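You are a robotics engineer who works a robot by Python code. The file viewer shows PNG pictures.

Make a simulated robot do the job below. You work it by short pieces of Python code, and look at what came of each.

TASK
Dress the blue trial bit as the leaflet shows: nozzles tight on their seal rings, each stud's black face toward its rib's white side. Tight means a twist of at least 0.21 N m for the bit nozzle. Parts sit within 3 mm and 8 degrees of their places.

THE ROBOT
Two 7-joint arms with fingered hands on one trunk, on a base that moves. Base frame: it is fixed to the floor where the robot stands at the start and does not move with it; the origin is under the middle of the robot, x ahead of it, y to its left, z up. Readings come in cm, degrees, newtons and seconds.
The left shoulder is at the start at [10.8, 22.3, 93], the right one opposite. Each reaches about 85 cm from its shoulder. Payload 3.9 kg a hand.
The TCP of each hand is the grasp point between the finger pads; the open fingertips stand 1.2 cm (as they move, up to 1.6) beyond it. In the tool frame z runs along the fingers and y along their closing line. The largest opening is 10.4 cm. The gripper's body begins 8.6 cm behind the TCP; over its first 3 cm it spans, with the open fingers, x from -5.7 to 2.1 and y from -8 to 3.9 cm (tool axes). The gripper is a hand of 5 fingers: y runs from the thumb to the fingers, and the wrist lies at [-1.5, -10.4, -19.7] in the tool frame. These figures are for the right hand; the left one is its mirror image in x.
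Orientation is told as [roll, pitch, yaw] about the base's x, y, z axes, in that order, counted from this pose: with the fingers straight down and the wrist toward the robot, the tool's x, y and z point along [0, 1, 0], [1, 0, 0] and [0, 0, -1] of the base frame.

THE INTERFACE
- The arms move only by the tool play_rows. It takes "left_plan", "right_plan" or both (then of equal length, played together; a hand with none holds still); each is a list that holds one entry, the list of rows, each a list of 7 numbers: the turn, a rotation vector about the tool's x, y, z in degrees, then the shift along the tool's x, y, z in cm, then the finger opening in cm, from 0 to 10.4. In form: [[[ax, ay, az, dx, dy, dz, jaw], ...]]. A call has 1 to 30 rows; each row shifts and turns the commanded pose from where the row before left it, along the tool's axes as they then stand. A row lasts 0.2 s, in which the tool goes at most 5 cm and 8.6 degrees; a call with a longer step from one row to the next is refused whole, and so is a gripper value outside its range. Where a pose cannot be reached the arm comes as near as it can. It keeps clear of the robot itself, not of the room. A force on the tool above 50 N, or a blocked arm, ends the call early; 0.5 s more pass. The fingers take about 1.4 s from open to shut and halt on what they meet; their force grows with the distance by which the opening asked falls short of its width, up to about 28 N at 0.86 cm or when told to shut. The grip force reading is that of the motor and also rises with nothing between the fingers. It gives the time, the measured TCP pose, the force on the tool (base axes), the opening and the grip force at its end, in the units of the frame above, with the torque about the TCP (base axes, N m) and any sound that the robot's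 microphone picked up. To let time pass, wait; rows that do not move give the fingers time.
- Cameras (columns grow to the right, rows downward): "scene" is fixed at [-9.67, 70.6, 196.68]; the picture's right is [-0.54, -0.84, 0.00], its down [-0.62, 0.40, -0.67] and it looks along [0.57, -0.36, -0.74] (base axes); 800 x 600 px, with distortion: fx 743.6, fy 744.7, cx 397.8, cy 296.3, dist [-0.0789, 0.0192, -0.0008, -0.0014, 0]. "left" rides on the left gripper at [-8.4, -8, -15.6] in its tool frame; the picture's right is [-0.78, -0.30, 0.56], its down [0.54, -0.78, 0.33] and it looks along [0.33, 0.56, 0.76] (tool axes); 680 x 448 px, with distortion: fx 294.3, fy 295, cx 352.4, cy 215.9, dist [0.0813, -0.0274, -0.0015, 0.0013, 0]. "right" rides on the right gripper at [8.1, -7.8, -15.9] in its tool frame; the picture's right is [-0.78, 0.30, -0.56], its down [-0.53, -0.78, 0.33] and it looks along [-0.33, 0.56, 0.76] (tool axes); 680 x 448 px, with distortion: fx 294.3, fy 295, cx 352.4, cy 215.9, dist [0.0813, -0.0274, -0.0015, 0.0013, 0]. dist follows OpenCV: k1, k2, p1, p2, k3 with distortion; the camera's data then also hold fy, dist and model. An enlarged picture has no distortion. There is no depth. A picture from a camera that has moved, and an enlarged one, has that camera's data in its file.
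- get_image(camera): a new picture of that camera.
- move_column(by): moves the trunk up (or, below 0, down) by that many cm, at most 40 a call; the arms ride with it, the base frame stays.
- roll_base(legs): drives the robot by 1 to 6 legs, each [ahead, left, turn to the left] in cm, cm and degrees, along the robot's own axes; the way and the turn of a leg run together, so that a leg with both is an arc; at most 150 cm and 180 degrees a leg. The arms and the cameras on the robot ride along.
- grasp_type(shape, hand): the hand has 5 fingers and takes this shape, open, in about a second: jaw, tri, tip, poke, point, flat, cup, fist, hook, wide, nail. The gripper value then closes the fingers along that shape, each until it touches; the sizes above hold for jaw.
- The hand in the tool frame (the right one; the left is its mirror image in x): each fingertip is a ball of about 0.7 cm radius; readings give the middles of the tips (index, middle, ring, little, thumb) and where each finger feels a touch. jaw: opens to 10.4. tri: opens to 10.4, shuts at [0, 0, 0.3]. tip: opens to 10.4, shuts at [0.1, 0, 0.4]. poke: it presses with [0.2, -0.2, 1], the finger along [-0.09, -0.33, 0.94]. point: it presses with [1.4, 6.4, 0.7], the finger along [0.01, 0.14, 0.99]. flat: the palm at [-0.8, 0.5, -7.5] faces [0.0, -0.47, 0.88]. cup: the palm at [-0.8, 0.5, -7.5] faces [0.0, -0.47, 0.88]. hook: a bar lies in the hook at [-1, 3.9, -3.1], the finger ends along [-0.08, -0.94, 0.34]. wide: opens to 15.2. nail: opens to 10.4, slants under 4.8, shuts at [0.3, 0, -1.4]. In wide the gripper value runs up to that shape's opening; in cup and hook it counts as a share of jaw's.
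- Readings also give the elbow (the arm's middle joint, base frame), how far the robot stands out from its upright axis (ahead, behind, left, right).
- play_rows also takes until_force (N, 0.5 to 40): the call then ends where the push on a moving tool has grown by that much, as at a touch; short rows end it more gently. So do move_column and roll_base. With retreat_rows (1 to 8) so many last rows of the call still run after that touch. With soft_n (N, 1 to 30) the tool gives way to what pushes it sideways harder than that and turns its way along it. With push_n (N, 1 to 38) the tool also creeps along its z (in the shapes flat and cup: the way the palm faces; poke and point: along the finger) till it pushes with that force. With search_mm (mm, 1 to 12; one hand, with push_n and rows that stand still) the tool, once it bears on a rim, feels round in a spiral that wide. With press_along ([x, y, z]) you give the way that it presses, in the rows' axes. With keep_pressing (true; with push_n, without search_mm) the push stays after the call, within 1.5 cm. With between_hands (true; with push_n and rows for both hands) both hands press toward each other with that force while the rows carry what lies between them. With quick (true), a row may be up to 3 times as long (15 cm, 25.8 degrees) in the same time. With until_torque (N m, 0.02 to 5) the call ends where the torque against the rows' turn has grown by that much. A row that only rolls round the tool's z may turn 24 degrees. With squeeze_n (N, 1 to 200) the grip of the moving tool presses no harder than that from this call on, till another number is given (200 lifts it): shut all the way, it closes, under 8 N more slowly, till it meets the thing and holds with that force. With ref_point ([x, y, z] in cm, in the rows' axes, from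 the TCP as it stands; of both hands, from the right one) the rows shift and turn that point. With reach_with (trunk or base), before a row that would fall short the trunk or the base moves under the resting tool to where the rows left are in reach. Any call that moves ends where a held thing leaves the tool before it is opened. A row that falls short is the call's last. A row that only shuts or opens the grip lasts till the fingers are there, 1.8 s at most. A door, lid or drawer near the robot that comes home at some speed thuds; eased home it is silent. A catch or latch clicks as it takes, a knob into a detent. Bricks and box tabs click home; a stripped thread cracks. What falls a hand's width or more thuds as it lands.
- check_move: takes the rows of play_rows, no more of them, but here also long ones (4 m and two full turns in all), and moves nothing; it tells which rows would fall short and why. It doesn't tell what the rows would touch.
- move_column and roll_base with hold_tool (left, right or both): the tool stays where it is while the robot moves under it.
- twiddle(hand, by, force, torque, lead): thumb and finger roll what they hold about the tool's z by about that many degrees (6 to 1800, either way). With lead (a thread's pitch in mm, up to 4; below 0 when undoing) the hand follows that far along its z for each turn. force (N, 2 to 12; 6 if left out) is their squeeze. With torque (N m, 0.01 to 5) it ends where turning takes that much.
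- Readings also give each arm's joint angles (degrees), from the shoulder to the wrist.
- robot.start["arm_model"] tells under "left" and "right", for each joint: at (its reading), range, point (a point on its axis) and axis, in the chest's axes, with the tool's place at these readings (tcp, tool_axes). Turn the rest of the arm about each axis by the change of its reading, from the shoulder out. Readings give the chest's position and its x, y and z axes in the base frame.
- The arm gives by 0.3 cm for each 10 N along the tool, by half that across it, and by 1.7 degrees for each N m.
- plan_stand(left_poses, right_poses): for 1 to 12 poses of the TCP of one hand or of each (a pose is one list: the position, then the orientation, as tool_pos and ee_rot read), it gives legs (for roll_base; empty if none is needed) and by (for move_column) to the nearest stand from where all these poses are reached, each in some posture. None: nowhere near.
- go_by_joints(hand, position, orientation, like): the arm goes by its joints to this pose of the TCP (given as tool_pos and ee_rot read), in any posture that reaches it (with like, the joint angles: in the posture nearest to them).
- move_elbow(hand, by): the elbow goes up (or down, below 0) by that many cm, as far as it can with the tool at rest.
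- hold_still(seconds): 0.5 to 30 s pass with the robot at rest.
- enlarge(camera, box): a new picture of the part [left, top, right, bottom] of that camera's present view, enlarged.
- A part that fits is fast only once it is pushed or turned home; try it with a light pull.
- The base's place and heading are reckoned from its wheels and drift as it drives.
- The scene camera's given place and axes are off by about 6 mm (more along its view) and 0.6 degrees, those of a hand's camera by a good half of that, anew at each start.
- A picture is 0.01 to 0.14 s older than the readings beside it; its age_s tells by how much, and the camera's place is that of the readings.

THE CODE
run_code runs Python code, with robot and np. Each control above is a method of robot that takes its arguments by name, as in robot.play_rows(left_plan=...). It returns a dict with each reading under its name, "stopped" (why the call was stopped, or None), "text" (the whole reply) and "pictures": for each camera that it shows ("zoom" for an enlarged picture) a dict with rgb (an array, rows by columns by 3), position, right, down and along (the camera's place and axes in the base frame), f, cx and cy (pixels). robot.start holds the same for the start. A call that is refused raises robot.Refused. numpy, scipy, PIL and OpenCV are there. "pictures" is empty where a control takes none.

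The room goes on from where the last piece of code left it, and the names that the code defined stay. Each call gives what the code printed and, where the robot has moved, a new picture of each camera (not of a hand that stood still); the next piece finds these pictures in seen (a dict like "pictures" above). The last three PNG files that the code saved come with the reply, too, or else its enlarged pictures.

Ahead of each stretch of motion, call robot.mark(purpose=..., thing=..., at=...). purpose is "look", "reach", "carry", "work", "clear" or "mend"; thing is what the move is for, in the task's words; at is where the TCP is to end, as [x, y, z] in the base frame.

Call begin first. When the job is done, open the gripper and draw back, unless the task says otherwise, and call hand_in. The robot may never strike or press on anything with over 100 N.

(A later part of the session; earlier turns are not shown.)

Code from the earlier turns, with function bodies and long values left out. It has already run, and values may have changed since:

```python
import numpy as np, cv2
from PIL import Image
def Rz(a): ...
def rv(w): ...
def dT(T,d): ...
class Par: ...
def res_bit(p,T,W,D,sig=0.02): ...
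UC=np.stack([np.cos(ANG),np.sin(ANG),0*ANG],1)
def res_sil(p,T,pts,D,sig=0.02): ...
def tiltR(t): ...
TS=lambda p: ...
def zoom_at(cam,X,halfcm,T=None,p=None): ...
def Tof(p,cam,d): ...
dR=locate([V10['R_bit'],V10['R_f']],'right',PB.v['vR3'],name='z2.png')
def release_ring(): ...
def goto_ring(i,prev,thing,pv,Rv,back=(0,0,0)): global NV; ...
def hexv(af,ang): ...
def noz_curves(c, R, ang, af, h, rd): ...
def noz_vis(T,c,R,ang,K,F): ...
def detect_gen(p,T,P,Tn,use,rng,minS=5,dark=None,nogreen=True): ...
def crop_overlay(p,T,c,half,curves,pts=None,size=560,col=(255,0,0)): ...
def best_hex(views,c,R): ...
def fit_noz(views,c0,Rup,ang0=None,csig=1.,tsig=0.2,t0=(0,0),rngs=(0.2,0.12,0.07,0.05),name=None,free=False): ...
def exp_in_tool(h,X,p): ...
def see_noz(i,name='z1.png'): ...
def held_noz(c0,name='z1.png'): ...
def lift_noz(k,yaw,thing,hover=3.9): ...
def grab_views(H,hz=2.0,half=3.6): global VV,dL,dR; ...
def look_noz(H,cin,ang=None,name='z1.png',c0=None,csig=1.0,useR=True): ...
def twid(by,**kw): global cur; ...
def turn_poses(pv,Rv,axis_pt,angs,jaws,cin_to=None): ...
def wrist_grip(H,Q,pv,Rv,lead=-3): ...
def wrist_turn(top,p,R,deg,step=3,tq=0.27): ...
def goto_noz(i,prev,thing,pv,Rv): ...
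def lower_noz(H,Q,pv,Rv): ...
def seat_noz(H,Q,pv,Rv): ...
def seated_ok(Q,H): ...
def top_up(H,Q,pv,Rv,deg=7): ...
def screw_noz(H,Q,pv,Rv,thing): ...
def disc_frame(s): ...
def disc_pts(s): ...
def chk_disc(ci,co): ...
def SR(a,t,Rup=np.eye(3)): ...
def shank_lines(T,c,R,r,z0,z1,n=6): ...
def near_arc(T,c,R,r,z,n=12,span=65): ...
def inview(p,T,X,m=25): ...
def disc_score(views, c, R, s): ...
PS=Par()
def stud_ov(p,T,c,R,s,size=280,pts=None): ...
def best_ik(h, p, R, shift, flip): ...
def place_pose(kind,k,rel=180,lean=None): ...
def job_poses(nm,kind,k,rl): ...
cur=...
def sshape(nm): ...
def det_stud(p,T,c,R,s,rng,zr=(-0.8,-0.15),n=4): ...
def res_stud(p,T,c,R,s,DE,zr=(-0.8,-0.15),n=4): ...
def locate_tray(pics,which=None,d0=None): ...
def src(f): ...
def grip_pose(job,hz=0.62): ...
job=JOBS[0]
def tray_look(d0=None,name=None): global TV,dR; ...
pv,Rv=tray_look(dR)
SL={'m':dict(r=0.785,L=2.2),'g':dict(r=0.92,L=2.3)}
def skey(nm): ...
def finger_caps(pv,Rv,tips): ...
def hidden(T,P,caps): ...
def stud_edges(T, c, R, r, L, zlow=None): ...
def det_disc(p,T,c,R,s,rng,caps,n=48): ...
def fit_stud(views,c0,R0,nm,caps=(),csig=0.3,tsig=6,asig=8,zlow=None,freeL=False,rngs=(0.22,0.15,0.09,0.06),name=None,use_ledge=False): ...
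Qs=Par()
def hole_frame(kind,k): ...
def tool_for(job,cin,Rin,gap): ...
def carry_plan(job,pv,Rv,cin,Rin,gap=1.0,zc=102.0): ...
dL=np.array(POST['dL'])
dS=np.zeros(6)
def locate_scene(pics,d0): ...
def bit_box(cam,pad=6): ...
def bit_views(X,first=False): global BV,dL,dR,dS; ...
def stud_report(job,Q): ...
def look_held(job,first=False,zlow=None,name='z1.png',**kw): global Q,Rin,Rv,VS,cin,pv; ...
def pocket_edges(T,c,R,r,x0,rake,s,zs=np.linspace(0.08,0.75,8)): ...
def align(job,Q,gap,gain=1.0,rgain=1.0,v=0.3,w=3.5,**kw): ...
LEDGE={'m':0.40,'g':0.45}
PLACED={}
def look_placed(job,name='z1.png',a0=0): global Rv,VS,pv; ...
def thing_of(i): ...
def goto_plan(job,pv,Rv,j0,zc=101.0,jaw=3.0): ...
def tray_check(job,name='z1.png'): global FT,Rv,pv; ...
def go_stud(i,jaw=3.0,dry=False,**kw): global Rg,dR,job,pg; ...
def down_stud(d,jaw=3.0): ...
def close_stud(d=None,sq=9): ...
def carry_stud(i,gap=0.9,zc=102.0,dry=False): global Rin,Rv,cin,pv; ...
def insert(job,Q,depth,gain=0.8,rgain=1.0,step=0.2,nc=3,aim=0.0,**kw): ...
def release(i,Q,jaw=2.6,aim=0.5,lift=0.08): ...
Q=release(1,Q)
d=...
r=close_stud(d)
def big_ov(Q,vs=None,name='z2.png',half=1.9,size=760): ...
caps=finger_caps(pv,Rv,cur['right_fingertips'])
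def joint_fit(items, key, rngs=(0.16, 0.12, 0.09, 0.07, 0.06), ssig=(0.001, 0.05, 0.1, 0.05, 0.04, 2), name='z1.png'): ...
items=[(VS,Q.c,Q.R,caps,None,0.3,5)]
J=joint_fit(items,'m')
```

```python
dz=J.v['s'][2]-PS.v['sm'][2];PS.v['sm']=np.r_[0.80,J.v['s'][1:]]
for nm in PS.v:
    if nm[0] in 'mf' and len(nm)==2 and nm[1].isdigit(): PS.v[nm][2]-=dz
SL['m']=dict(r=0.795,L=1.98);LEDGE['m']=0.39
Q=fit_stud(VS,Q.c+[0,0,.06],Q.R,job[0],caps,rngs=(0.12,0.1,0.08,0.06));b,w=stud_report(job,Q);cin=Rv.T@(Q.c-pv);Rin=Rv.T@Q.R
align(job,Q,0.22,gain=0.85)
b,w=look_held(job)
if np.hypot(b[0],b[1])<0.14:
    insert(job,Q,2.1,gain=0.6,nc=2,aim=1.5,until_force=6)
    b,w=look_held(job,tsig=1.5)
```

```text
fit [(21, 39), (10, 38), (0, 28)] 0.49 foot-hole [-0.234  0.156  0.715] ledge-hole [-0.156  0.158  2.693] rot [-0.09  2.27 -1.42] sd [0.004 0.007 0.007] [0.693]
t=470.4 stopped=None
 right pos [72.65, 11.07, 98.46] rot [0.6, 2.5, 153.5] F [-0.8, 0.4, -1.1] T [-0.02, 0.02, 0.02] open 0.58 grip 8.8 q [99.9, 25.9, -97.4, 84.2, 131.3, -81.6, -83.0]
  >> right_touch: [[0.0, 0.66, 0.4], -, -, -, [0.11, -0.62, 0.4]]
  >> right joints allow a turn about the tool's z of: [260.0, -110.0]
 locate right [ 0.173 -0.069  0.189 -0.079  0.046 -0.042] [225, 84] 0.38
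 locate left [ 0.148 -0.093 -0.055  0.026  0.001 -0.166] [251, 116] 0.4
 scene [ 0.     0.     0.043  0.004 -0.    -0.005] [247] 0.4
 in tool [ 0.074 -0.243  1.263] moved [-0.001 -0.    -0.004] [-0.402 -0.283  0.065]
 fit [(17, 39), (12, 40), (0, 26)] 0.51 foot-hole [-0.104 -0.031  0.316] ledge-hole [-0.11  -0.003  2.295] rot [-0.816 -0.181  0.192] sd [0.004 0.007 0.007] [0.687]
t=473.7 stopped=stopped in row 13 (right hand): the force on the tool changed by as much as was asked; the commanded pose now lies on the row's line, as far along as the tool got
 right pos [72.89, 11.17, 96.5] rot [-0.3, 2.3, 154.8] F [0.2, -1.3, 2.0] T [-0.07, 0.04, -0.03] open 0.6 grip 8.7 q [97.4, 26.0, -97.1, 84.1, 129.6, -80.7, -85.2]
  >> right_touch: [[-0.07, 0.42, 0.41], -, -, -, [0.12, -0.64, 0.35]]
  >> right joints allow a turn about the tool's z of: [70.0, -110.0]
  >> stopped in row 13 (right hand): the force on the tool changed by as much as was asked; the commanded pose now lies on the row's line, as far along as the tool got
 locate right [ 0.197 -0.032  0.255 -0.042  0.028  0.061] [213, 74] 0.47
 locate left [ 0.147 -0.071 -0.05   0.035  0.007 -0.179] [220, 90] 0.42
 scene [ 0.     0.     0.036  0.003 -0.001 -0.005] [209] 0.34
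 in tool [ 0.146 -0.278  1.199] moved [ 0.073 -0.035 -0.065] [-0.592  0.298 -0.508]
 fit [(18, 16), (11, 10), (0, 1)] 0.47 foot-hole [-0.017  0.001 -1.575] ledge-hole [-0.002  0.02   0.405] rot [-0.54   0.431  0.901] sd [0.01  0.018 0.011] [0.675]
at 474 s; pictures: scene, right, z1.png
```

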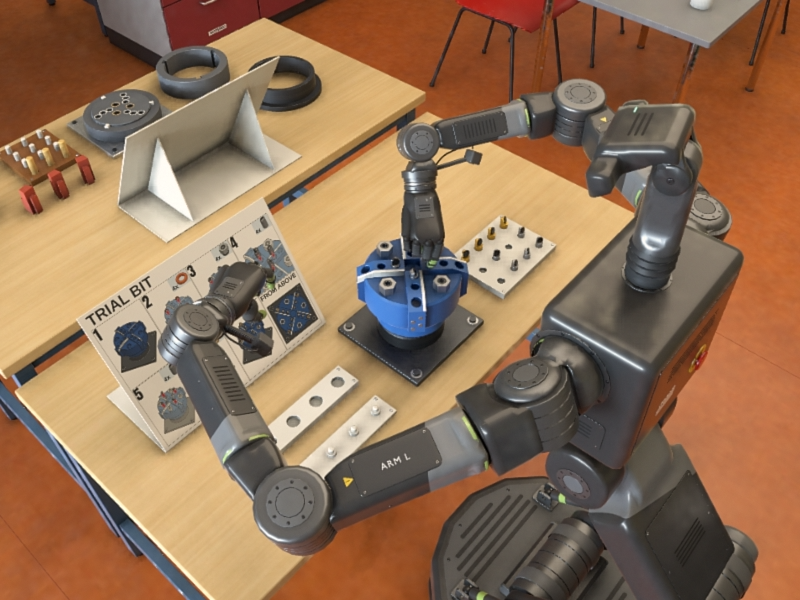

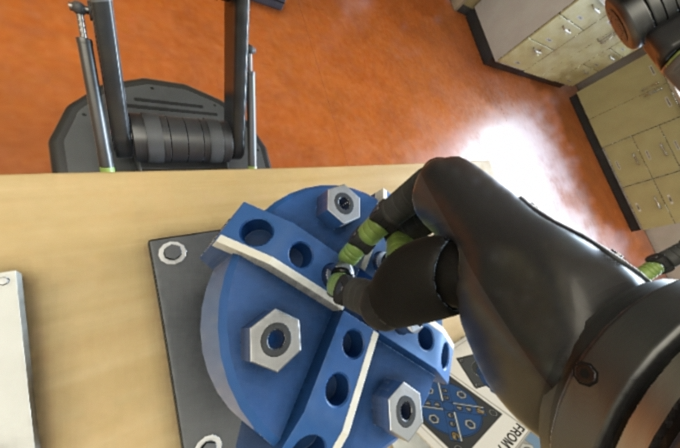

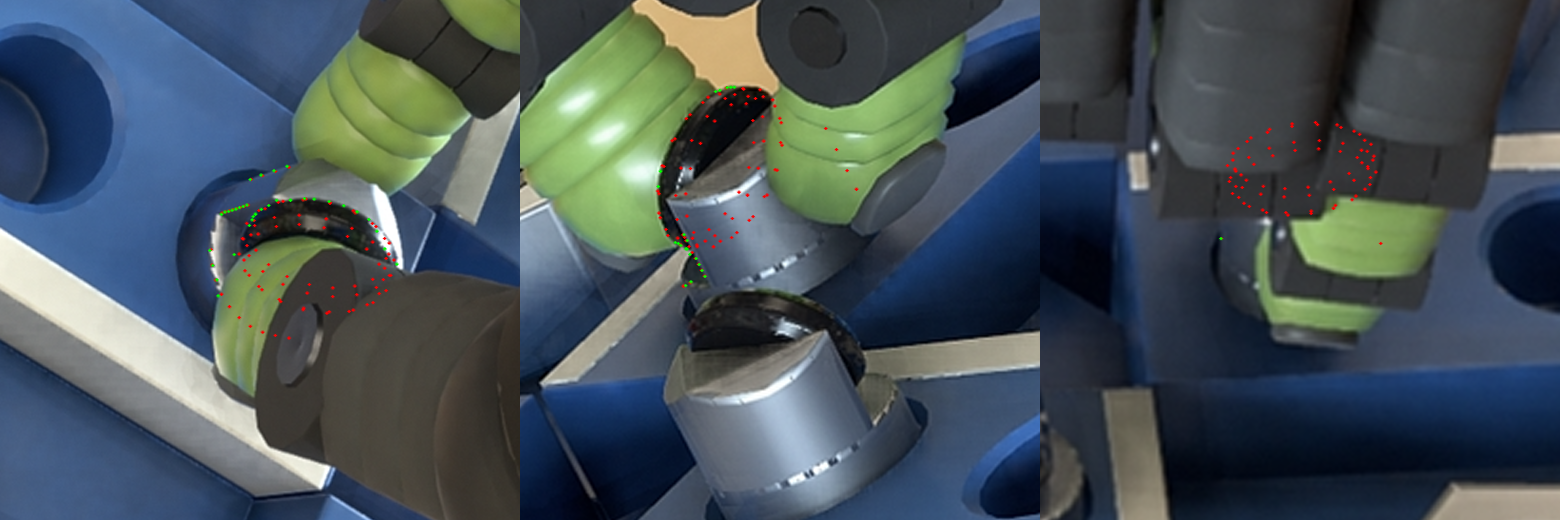

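```python
Q=release(2,Q,aim=1.5);b,w=PLACED[job[1:3]];Image.fromarray(np.hstack(Q.ims)).save('z0.png')
if abs(w[2])<4 and abs(b[2]+1.58)<0.12:
    d=go_stud(3)
    if d is not False: d=down_stud(d)
```

```text
t=475.8 stopped=None
 right pos [72.73, 11.05, 98.65] rot [-0.4, 2.2, 154.7] F [0.3, -0.2, -0.7] T [-0.01, 0.0, 0.04] open 2.77 grip 0.1 q [99.0, 26.3, -95.5, 84.4, 130.5, -82.6, -83.8]
  >> right joints allow a turn about the tool's z of: [260.0, -110.0]
 locate right [ 0.23   0.009  0.103 -0.092 -0.     0.003] [234, 94] 0.5
 locate left [ 0.159 -0.09  -0.06   0.032 -0.016 -0.163] [241, 143] 0.4
 scene [ 0.     0.     0.08   0.004  0.    -0.01 ] [248] 0.43
 fit [(25, 22), (23, 14), (8, 0)] 0.38 foot-hole [-0.006  0.001 -1.57 ] ledge-hole [-0.004  0.013  0.41 ] rot [-0.359  0.063  1.675] sd [0.007 0.012 0.009] [0.602]
('m1', 1, 0, 0) 14 every row is in reach
t=479.6 stopped=None
 right pos [80.95, -13.15, 82.1] rot [-0.4, 0.4, 162.5] F [-0.2, 0.7, 0.3] T [0.01, -0.01, 0.02] open 2.79 grip 0.1 q [82.5, 47.6, -99.4, 71.1, 119.5, -92.4, -126.4]
  >> right joints allow a turn about the tool's z of: [100.0, -70.0]
 tray [ 0.118 -0.108  0.348 -0.092 -0.051  0.182] 10 0.82
 seen [ 80.948 -12.902  82.078] [ -0.234   0.318 162.455] to go [0.019 0.078 2.261] turn [-0.318  0.234 -0.166] own fit [ 0.02  -0.014  0.001] [-0.804] [(28, 20)]
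t=480.8 stopped=None
 right pos [80.92, -12.96, 79.92] rot [-0.3, 0.3, 162.6] F [0.3, 0.4, 0.0] T [0.0, 0.04, -0.04] open 2.79 grip 0.1 q [80.0, 46.4, -99.2, 69.1, 118.6, -90.8, -127.9]
  >> right joints allow a turn about the tool's z of: [100.0, -70.0]
 tray [ 0.242 -0.205  0.254 -0.083 -0.089  0.257] 9 0.81
 seen [ 80.87  -12.807  79.864] [ -0.219   0.353 162.411] to go [ 0.078 -0.037  0.047] turn [-0.353  0.218 -0.21 ] own fit [ 0.023  0.002 -0.001] [-0.959] [(27, 22)]
at 481 s; pictures: scene, right, z0.png, z1.png
```

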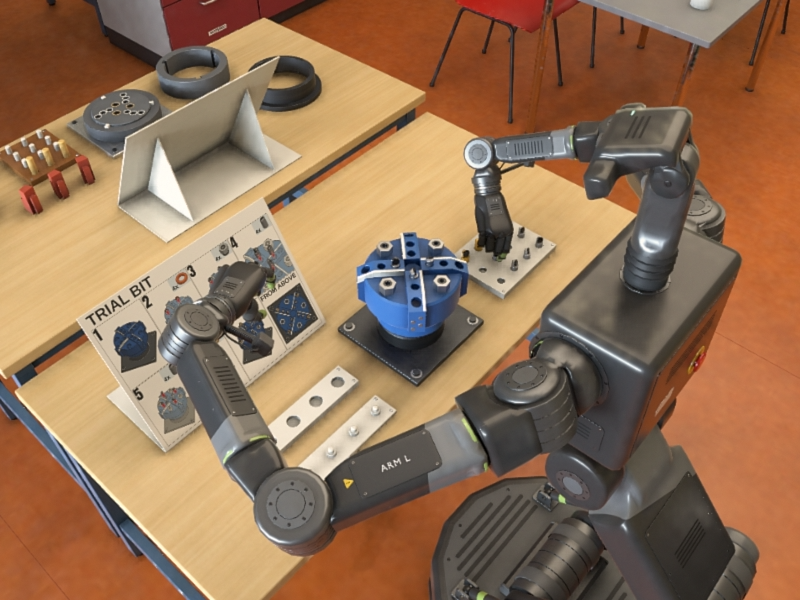

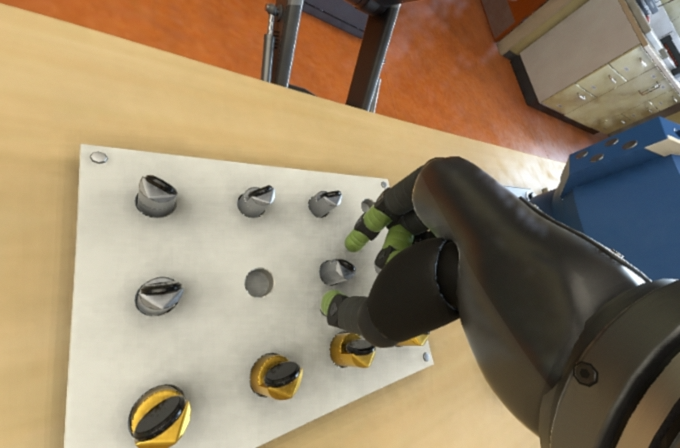

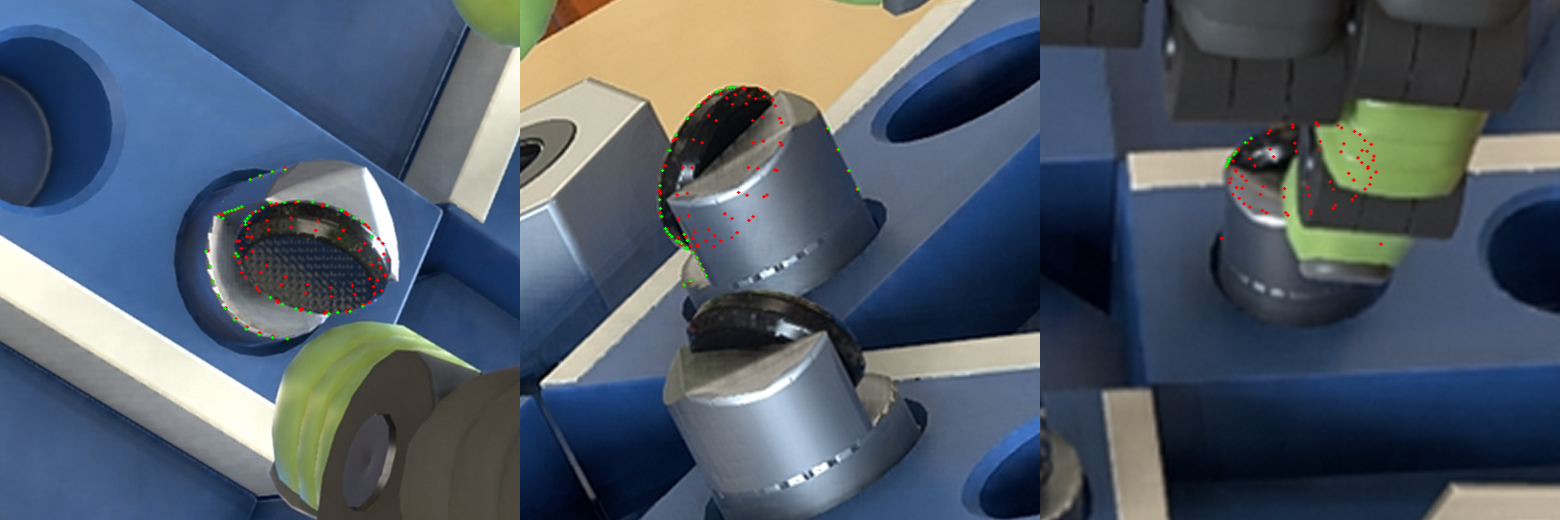

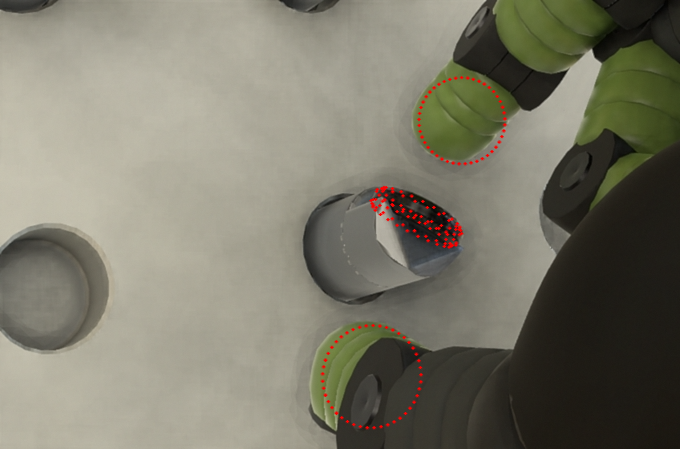

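```python
GV={}
for nm in ('g3','g2'):
    p=zoom_at('right',PS.v[nm][:3],2.2);GV[nm]=[(p,Tof(p,'right',dR))]
ps_=zoom_at('scene',PS.v['g2'][:3],5)
for nm in GV: GV[nm].append((ps_,dT(TS(ps_),Qs.v['d'])))
r=close_stud(d)
assert 0.5<r['right_opening']<1.3
print(carry_stud(3))
```

```text
t=482.4 stopped=None
 right pos [80.96, -12.92, 79.95] rot [-0.4, 0.3, 162.5] F [0.0, -0.7, 1.2] T [0.02, 0.0, -0.02] open 0.45 grip 9.1 q [80.0, 46.3, -99.2, 68.9, 118.7, -90.9, -127.9]
  >> left_mean force: [0.09, -0.19, -0.09]
  >> right_mean force: [-0.23, 0.03, 0.49]
  >> right_touch: [[0.15, 0.52, 0.43], -, -, -, [0.12, -0.6, 0.29]]
  >> right joints allow a turn about the tool's z of: [100.0, -70.0]
[[0.11, 0.99, 0.4], [-0.82, -0.4, -5.13], [-2.45, -0.64, -6.02], [-3.44, -0.86, -6.66], [0.04, -1.14, 0.3]]
Traceback (most recent call last):
  File "code119", line 7, in <module>
    assert 0.5<r['right_opening']<1.3
           ^^^^^^^^^^^^^^^^^^^^^^^^^^
AssertionError
at 482 s; pictures: scene, right, 877_zoom.png, 879_zoom.png, 881_zoom.png
```

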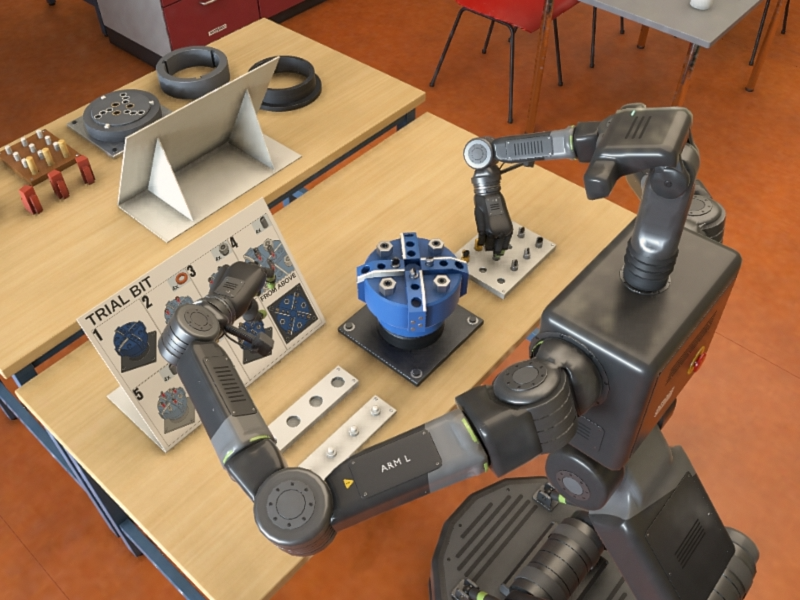

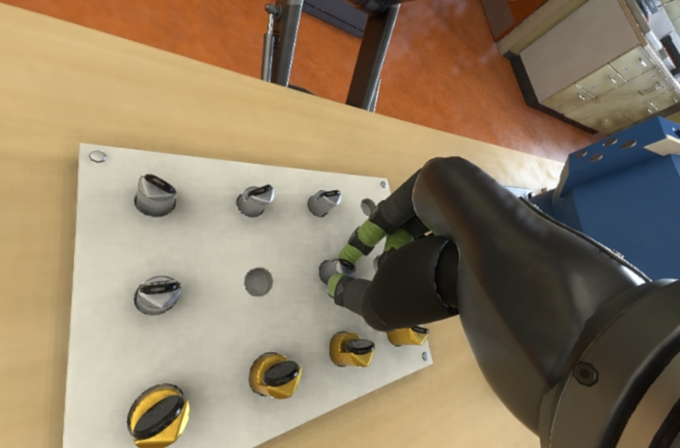

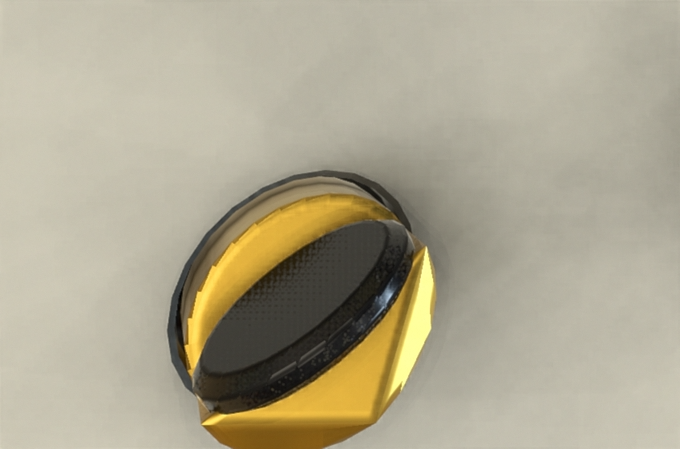

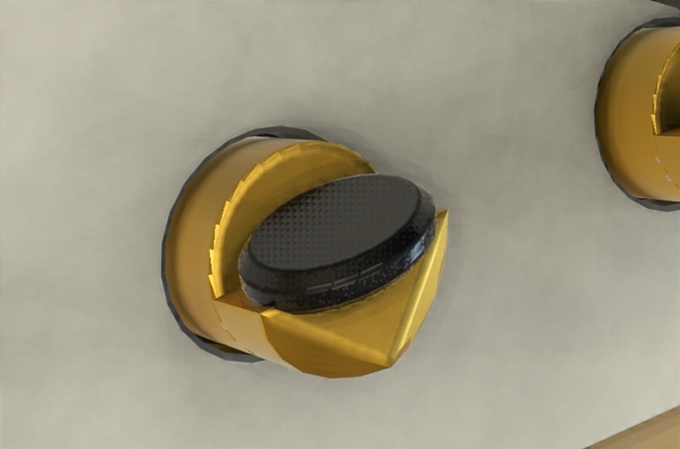

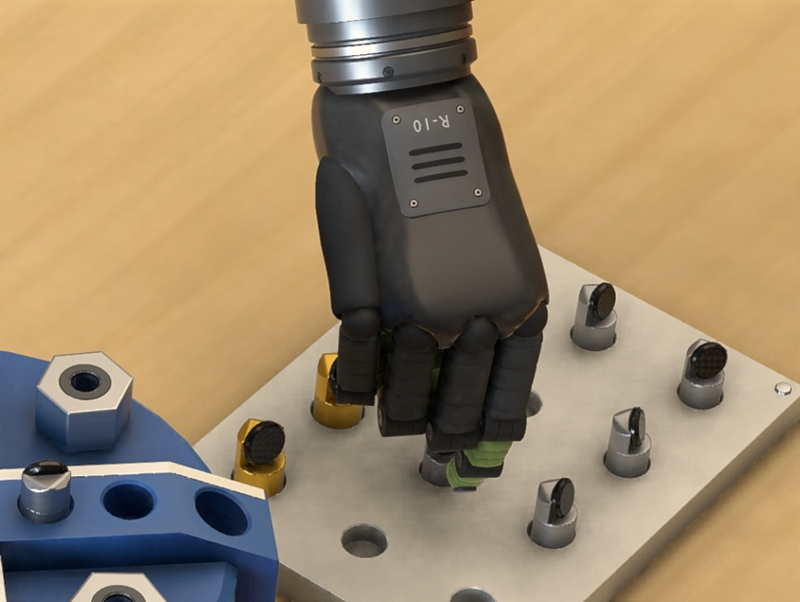

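```python
def gripped():
    t=cur['right_fingertips'];return 1.8<np.linalg.norm(np.subtract(t[0],t[4]))<2.8
assert gripped()
print(carry_stud(3))
```

```text
22 every row is in reach
t=487.2 stopped=None
 right pos [77.64, 12.21, 98.94] rot [-0.1, 0.7, 62.2] F [0.2, 0.3, -1.5] T [-0.01, 0.01, 0.02] open 0.54 grip 9.2 q [114.3, 37.0, -111.3, 110.0, 84.5, -44.3, 32.2]
  >> right_touch: [[0.2, 0.45, 0.59], -, -, -, [0.15, -0.63, 0.22]]
  >> right joints allow a turn about the tool's z of: [170.0, -180.0]
[[0.18, 0.86, 0.42], [-0.85, -0.27, -5.86], [-2.5, -0.46, -6.66], [-3.74, -0.6, -7.04], [-0.1, -1.15, 0.35]]
 locate right [-0.172 -0.136  0.082  0.02  -0.045  0.01 ] [237, 41] 0.58
 locate left [ 0.06   0.001 -0.001  0.03   0.026  0.028] [245, 66] 0.42
 scene [ 0.     0.     0.087  0.004 -0.004 -0.002] [236] 0.35
 in tool [0.194 0.058 1.263] moved [-0.068 -0.051  0.008] [1.141 5.514 1.943]
 fit [(13, 33), (15, 52), (15, 48)] 0.45 foot-hole [-0.295 -0.126  0.864] ledge-hole [-0.095 -0.162  2.833] rot [1.164 5.794 2.44 ] sd [0.005 0.005 0.006] [0.594]
(array([-0.295, -0.126,  0.864]), array([1.164, 5.794, 2.44 ]))
at 487 s; pictures: scene, right, z1.png
```

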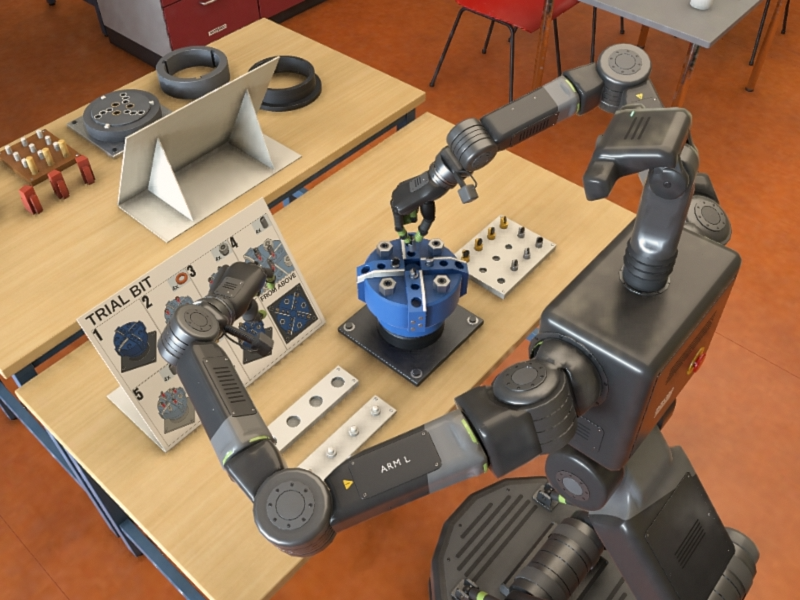

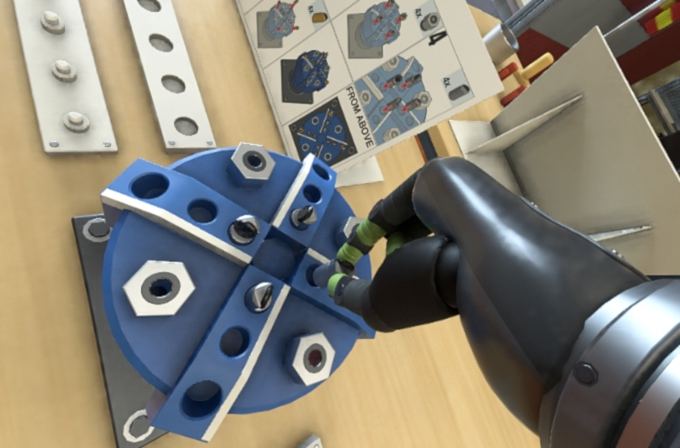

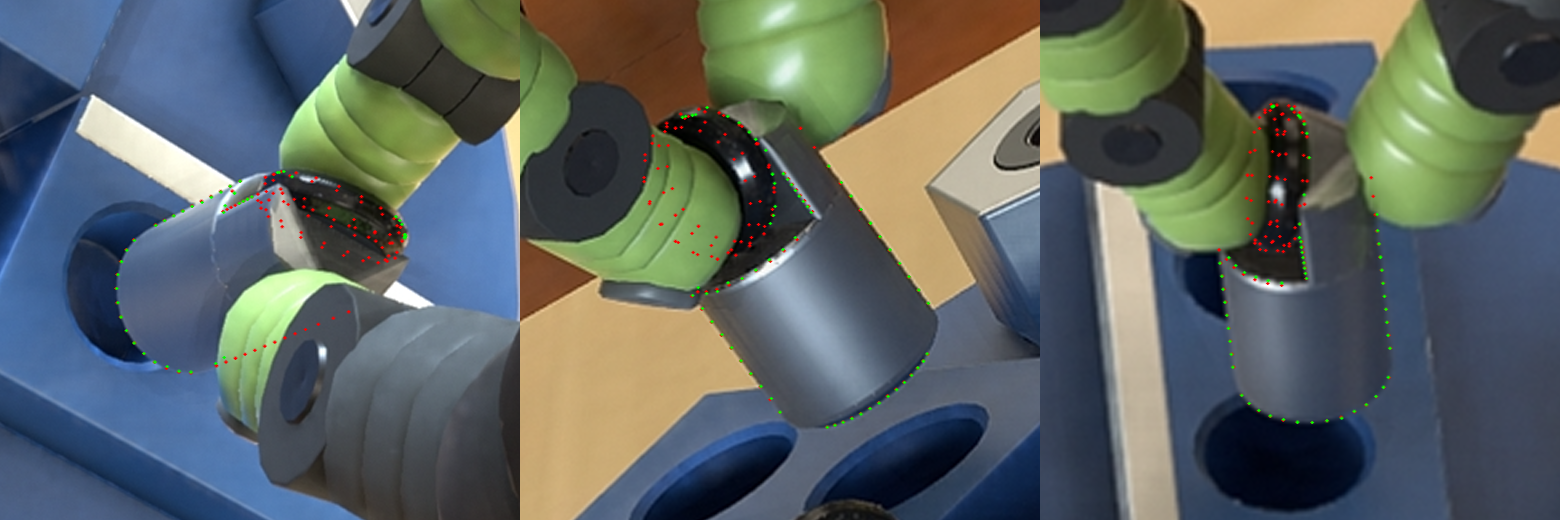

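```python
def seat(i,aim=1.0):
    b,w=stud_report(job,Q)
    if np.hypot(b[0],b[1])>0.16 or np.hypot(w[0],w[1])>3.5 or abs(w[2])>6:
        assert align(job,Q,0.25,gain=0.88) is not None
        b,w=look_held(job)
        if np.hypot(b[0],b[1])>0.17 or np.hypot(w[0],w[1])>3.5: print('not lined up');return None
        insert(job,Q,2.1 if job[1]<3 else 2.25,gain=0.6,nc=2,aim=aim,until_force=6)
    else: insert(job,Q,2.1 if job[1]<3 else 2.25,gain=0.75,nc=3,aim=aim,until_force=6)
    return look_held(job,tsig=1.5)
print(seat(3))
```

```text
fit [(13, 33), (15, 52), (15, 48)] 0.45 foot-hole [-0.295 -0.126  0.864] ledge-hole [-0.095 -0.162  2.833] rot [1.164 5.794 2.44 ] sd [0.005 0.005 0.006] [0.594]
t=488.6 stopped=None
 right pos [77.34, 12.27, 98.39] rot [-1.2, -5.5, 59.5] F [0.8, -0.2, -1.5] T [-0.04, -0.03, 0.04] open 0.45 grip 8.8 q [112.8, 39.8, -111.7, 115.6, 69.6, -41.6, 45.3]
  >> right_touch: [[0.11, 0.54, 0.45], -, -, -, [0.07, -0.65, 0.39]]
  >> right joints allow a turn about the tool's z of: [140.0, -190.0]
 locate right [-0.111 -0.125  0.054 -0.035  0.023  0.04 ] [251, 44] 0.63
 locate left [0.064 0.007 0.008 0.042 0.029 0.02 ] [228, 52] 0.45
 scene [ 0.     0.     0.084  0.005 -0.004  0.002] [232] 0.36
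 in tool [0.148 0.081 1.292] moved [-0.046  0.024  0.029] [-0.896 -0.401 -2.727]
 fit [(13, 33), (13, 51), (22, 48)] 0.47 foot-hole [ 0.076 -0.109  0.33 ] ledge-hole [ 0.052 -0.08   2.31 ] rot [-0.801 -0.714 -3.128] sd [0.005 0.005 0.006] [0.573]
t=492.0 stopped=stopped in row 13 (right hand): the force on the tool changed by as much as was asked; the commanded pose now lies on the row's line, as far along as the tool got
 right pos [77.4, 12.08, 96.48] rot [-0.6, -4.9, 63.6] F [0.0, 0.5, 1.2] T [0.01, -0.01, 0.01] open 0.45 grip 9.4 q [110.8, 39.8, -113.6, 113.8, 72.3, -37.2, 38.3]
  >> right_touch: [[0.1, 0.48, 0.54], -, -, -, [0.14, -0.62, 0.42]]
  >> right joints allow a turn about the tool's z of: [170.0, -190.0]
  >> stopped in row 13 (right hand): the force on the tool changed by as much as was asked; the commanded pose now lies on the row's line, as far along as the tool got
 locate right [ 0.01  -0.146  0.133 -0.224 -0.013 -0.066] [237, 44] 0.61
 locate left [ 0.069 -0.008 -0.009  0.027  0.008  0.035] [214, 51] 0.43
 scene [ 0.     0.     0.089  0.005 -0.005  0.002] [223] 0.37
 in tool [0.158 0.091 1.277] moved [ 0.009  0.009 -0.016] [-0.312  0.229 -2.502]
 fit [(9, 6), (21, 20), (18, 16)] 0.57 foot-hole [-0.017 -0.062 -1.601] ledge-hole [-0.012 -0.043  0.378] rot [-0.55   0.124 -1.452] sd [0.011 0.012 0.01 ] [0.769]
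(array([-0.017, -0.062, -1.601]), array([-0.55 ,  0.124, -1.452]))
at 492 s; pictures: scene, right, z1.png
```

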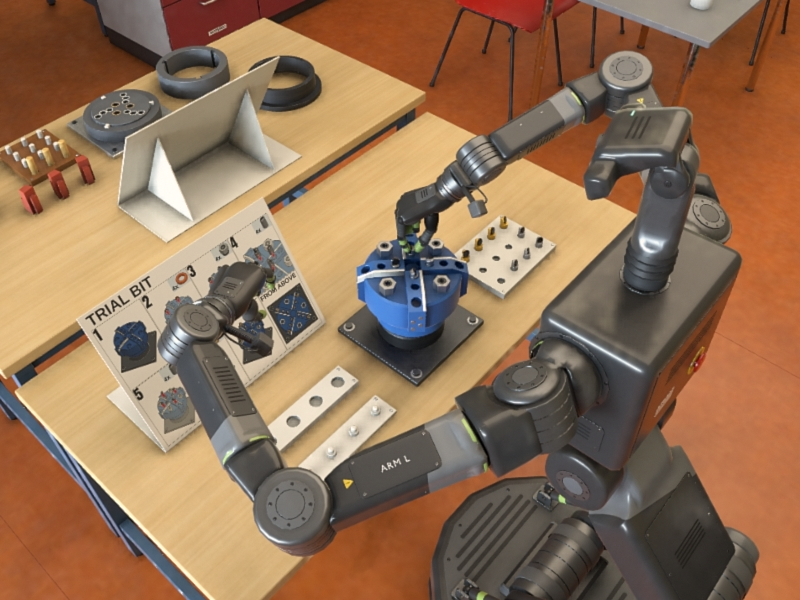

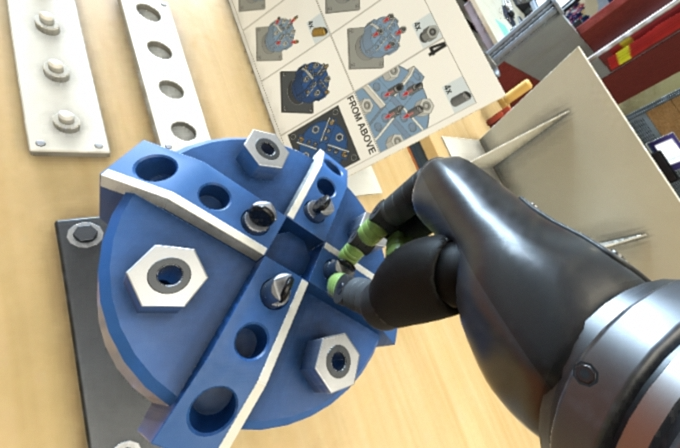

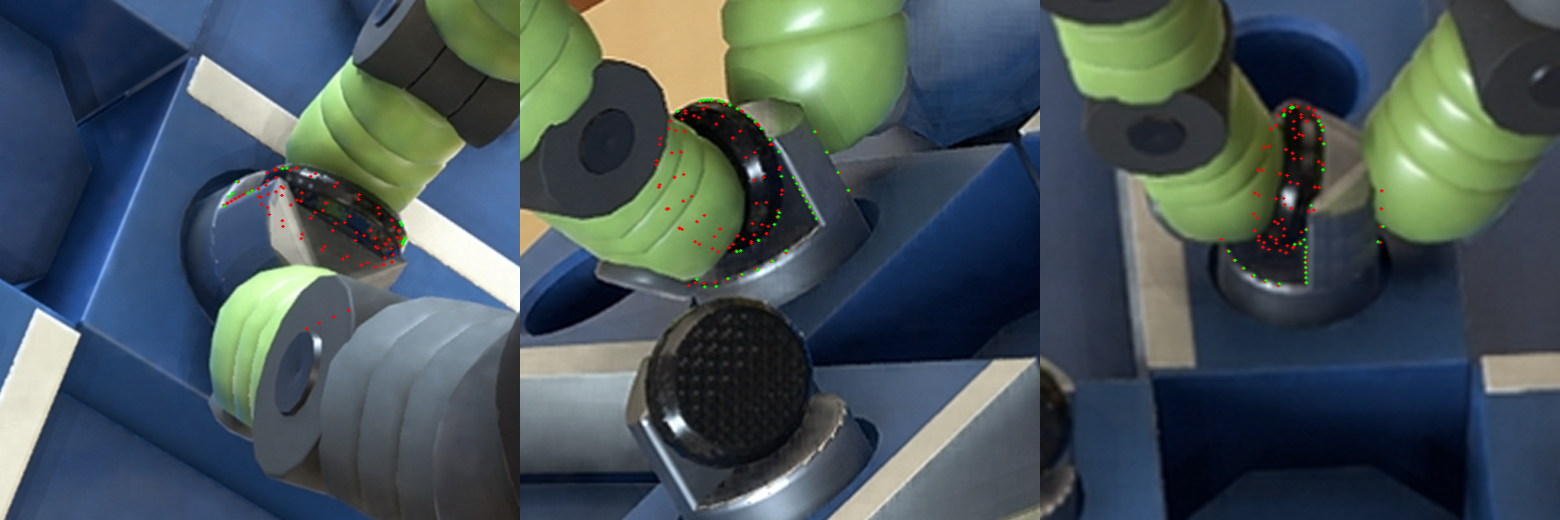

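```python
def placed_ok(job):
    b,w=PLACED[job[1:3]];k=skey(job[0]);return abs(w[2])<4.5 and abs(b[2]+SL[k]['L']-LEDGE[k])<0.12
Q=release(3,Q,aim=0.8);Image.fromarray(np.hstack(Q.ims)).save('z0.png')
if placed_ok(job):
    d=go_stud(4)
    if d is not False: d=down_stud(d)
```

```text
t=494.3 stopped=None
 right pos [77.36, 12.01, 98.56] rot [-0.4, -4.7, 65.8] F [-0.1, 0.5, 0.4] T [-0.02, 0.01, 0.0] open 2.5 grip 0.0 q [113.1, 40.4, -112.3, 112.9, 80.1, -37.9, 30.8]
  >> right joints allow a turn about the tool's z of: [150.0, -180.0]
 locate right [ 0.02  -0.247  0.129 -0.214  0.083  0.008] [259, 61] 0.59
 locate left [ 0.049 -0.     0.005  0.03   0.049  0.017] [224, 92] 0.39
 scene [ 0.     0.     0.085  0.003 -0.002  0.   ] [260] 0.42
 fit [(18, 10), (38, 22), (22, 16)] 0.5 foot-hole [-0.043 -0.057 -1.578] ledge-hole [-0.02  -0.038  0.402] rot [-0.54   0.678  0.773] sd [0.008 0.008 0.007] [0.519]
('f1', 2, 2, 180) 14 every row is in reach
t=498.1 stopped=None
 right pos [76.11, -14.46, 82.16] rot [0.1, -0.3, 26.5] F [-0.5, 0.1, -0.3] T [0.0, 0.01, 0.0] open 2.5 grip 0.1 q [99.1, 79.3, -127.4, 127.9, 32.8, -42.1, 65.8]
  >> right joints allow a turn about the tool's z of: [120.0, -20.0]
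 tray [-0.098  0.056  0.     0.189 -0.204  0.136] 3 0.62
 seen [ 76.186 -14.342  82.281] [ 0.375 -0.418 26.728] to go [-0.074 -0.025  2.455] turn [ 0.418 -0.376  0.191] own fit [ 0.017 -0.009 -0.002] [0.722] [(36, 28)]
t=499.5 stopped=None
 right pos [76.15, -14.6, 79.92] rot [0.1, -0.2, 26.5] F [-0.8, 0.0, -1.2] T [0.01, -0.01, -0.01] open 2.5 grip 0.0 q [94.5, 77.4, -127.4, 125.5, 27.0, -39.9, 70.6]
  >> right joints allow a turn about the tool's z of: [120.0, -20.0]
 tray [-0.051  0.055  0.065  0.19  -0.183  0.103] 2 0.51
 seen [ 76.18  -14.43   79.951] [ 0.465 -0.313 26.738] to go [0.018 0.037 0.127] turn [ 0.313 -0.465  0.201] own fit [ 0.006 -0.003  0.001] [0.782] [(30, 30)]
at 499 s; pictures: scene, right, z0.png, z1.png
```

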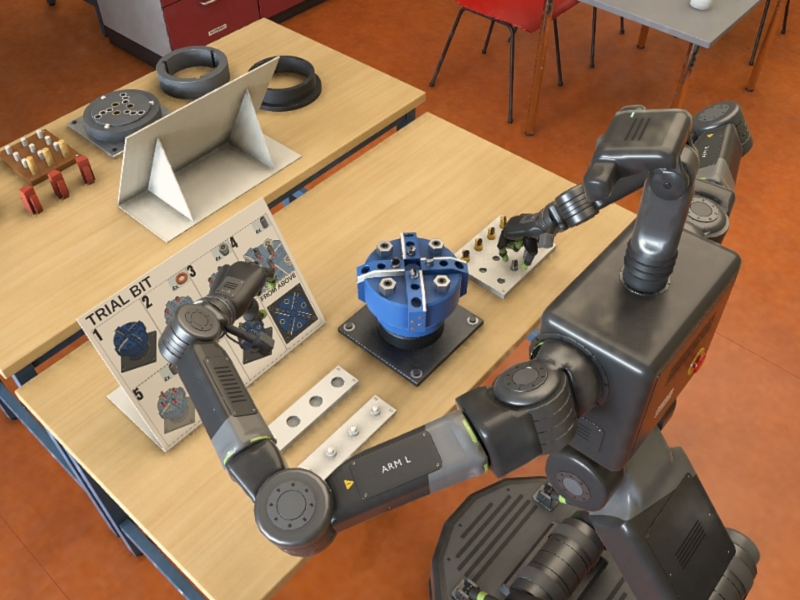

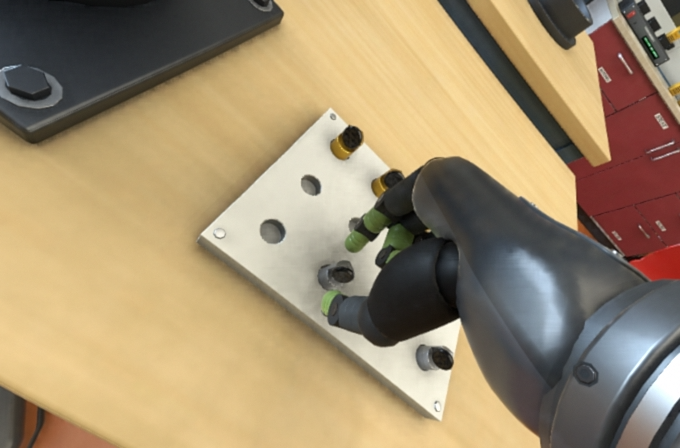

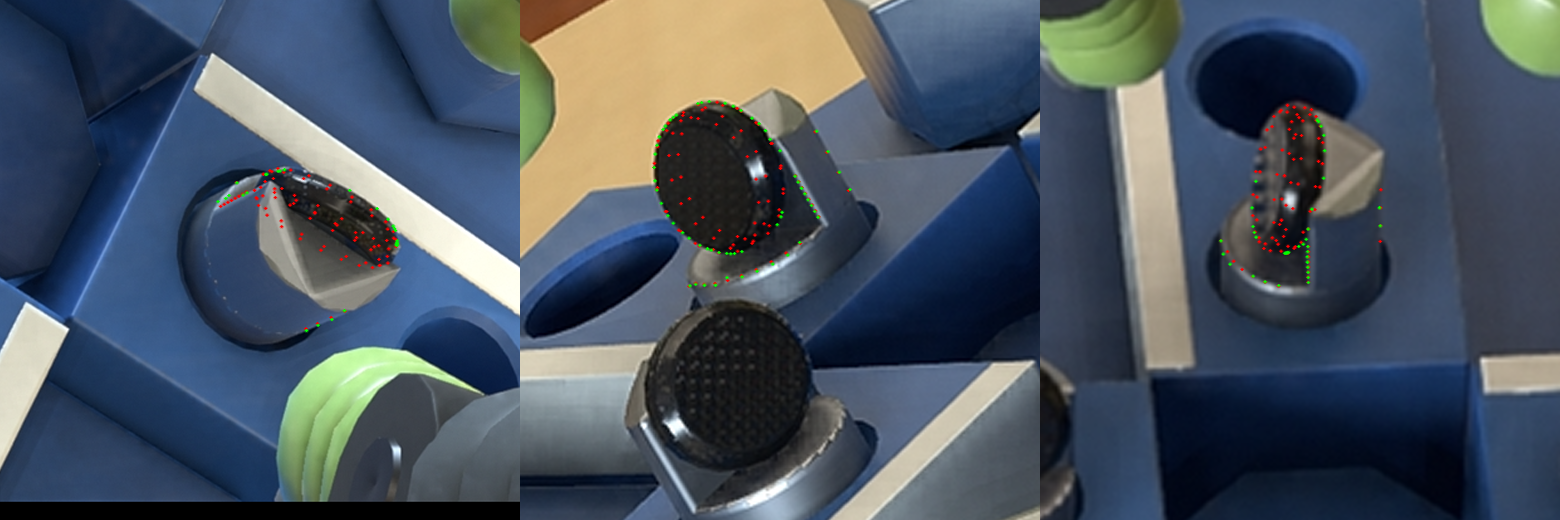

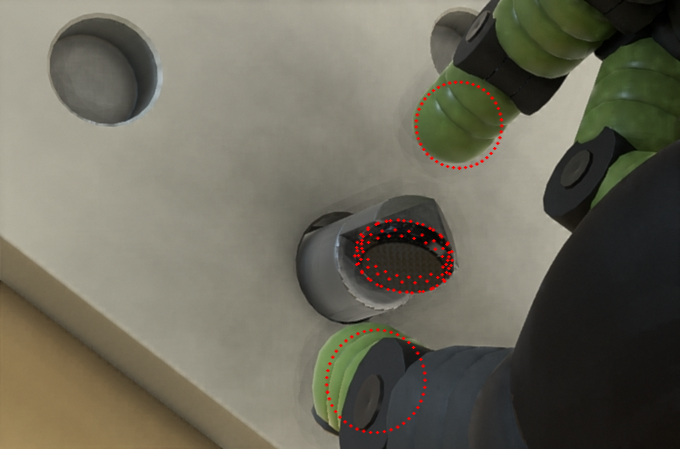

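```python
r=close_stud(d)
assert gripped()
print(carry_stud(4))
```

```text
t=501.1 stopped=None
 right pos [76.31, -14.47, 79.75] rot [0.1, -0.3, 26.5] F [0.0, -0.5, -1.1] T [0.0, -0.02, -0.01] open 0.56 grip 9.4 q [94.3, 77.2, -127.3, 125.3, 26.8, -39.7, 70.8]
  >> right_touch: [[0.14, 0.51, 0.51], -, -, -, [0.04, -0.7, 0.46]]
  >> right joints allow a turn about the tool's z of: [120.0, -20.0]
[[0.12, 0.86, 0.49], [-0.8, -0.35, -5.24], [-2.4, -0.62, -6.08], [-3.68, -0.79, -6.57], [-0.04, -1.29, 0.33]]
20 every row is in reach
t=506.2 stopped=None
 right pos [70.05, 16.82, 98.65] rot [0.7, 0.2, 62.2] F [1.0, -0.6, -0.6] T [-0.01, 0.0, 0.0] open 0.34 grip 9.3 q [110.4, 30.0, -103.8, 118.3, 72.6, -52.0, 52.2]
  >> right_touch: [[0.24, 0.49, 0.54], -, -, -, [0.19, -0.74, 0.42]]
  >> right joints allow a turn about the tool's z of: [160.0, -200.0]
[[0.33, 0.86, 0.49], [-0.79, -0.23, -5.83], [-2.53, -0.37, -6.46], [-3.68, -0.49, -7.13], [0.2, -1.31, 0.25]]
 locate right [-0.024 -0.169  0.126  0.098 -0.02  -0.015] [191, 80] 0.48
 locate left [ 0.109 -0.117 -0.103 -0.018  0.037 -0.064] [179, 73] 0.48
 scene [ 0.     0.     0.067 -0.     0.    -0.001] [185] 0.34
 in tool [ 0.312 -0.335  1.189] moved [ 0.122 -0.066 -0.147] [-1.493  2.463 -1.921]
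 fit [(18, 39), (8, 34), (23, 44)] 0.58 foot-hole [-0.197  0.     0.607] ledge-hole [-0.125  0.055  2.584] rot [-1.623  2.033 -1.804] sd [0.005 0.005 0.008] [0.551]
(array([-0.197,  0.   ,  0.607]), array([-1.623,  2.033, -1.804]))
at 506 s; pictures: scene, right, z1.png
```

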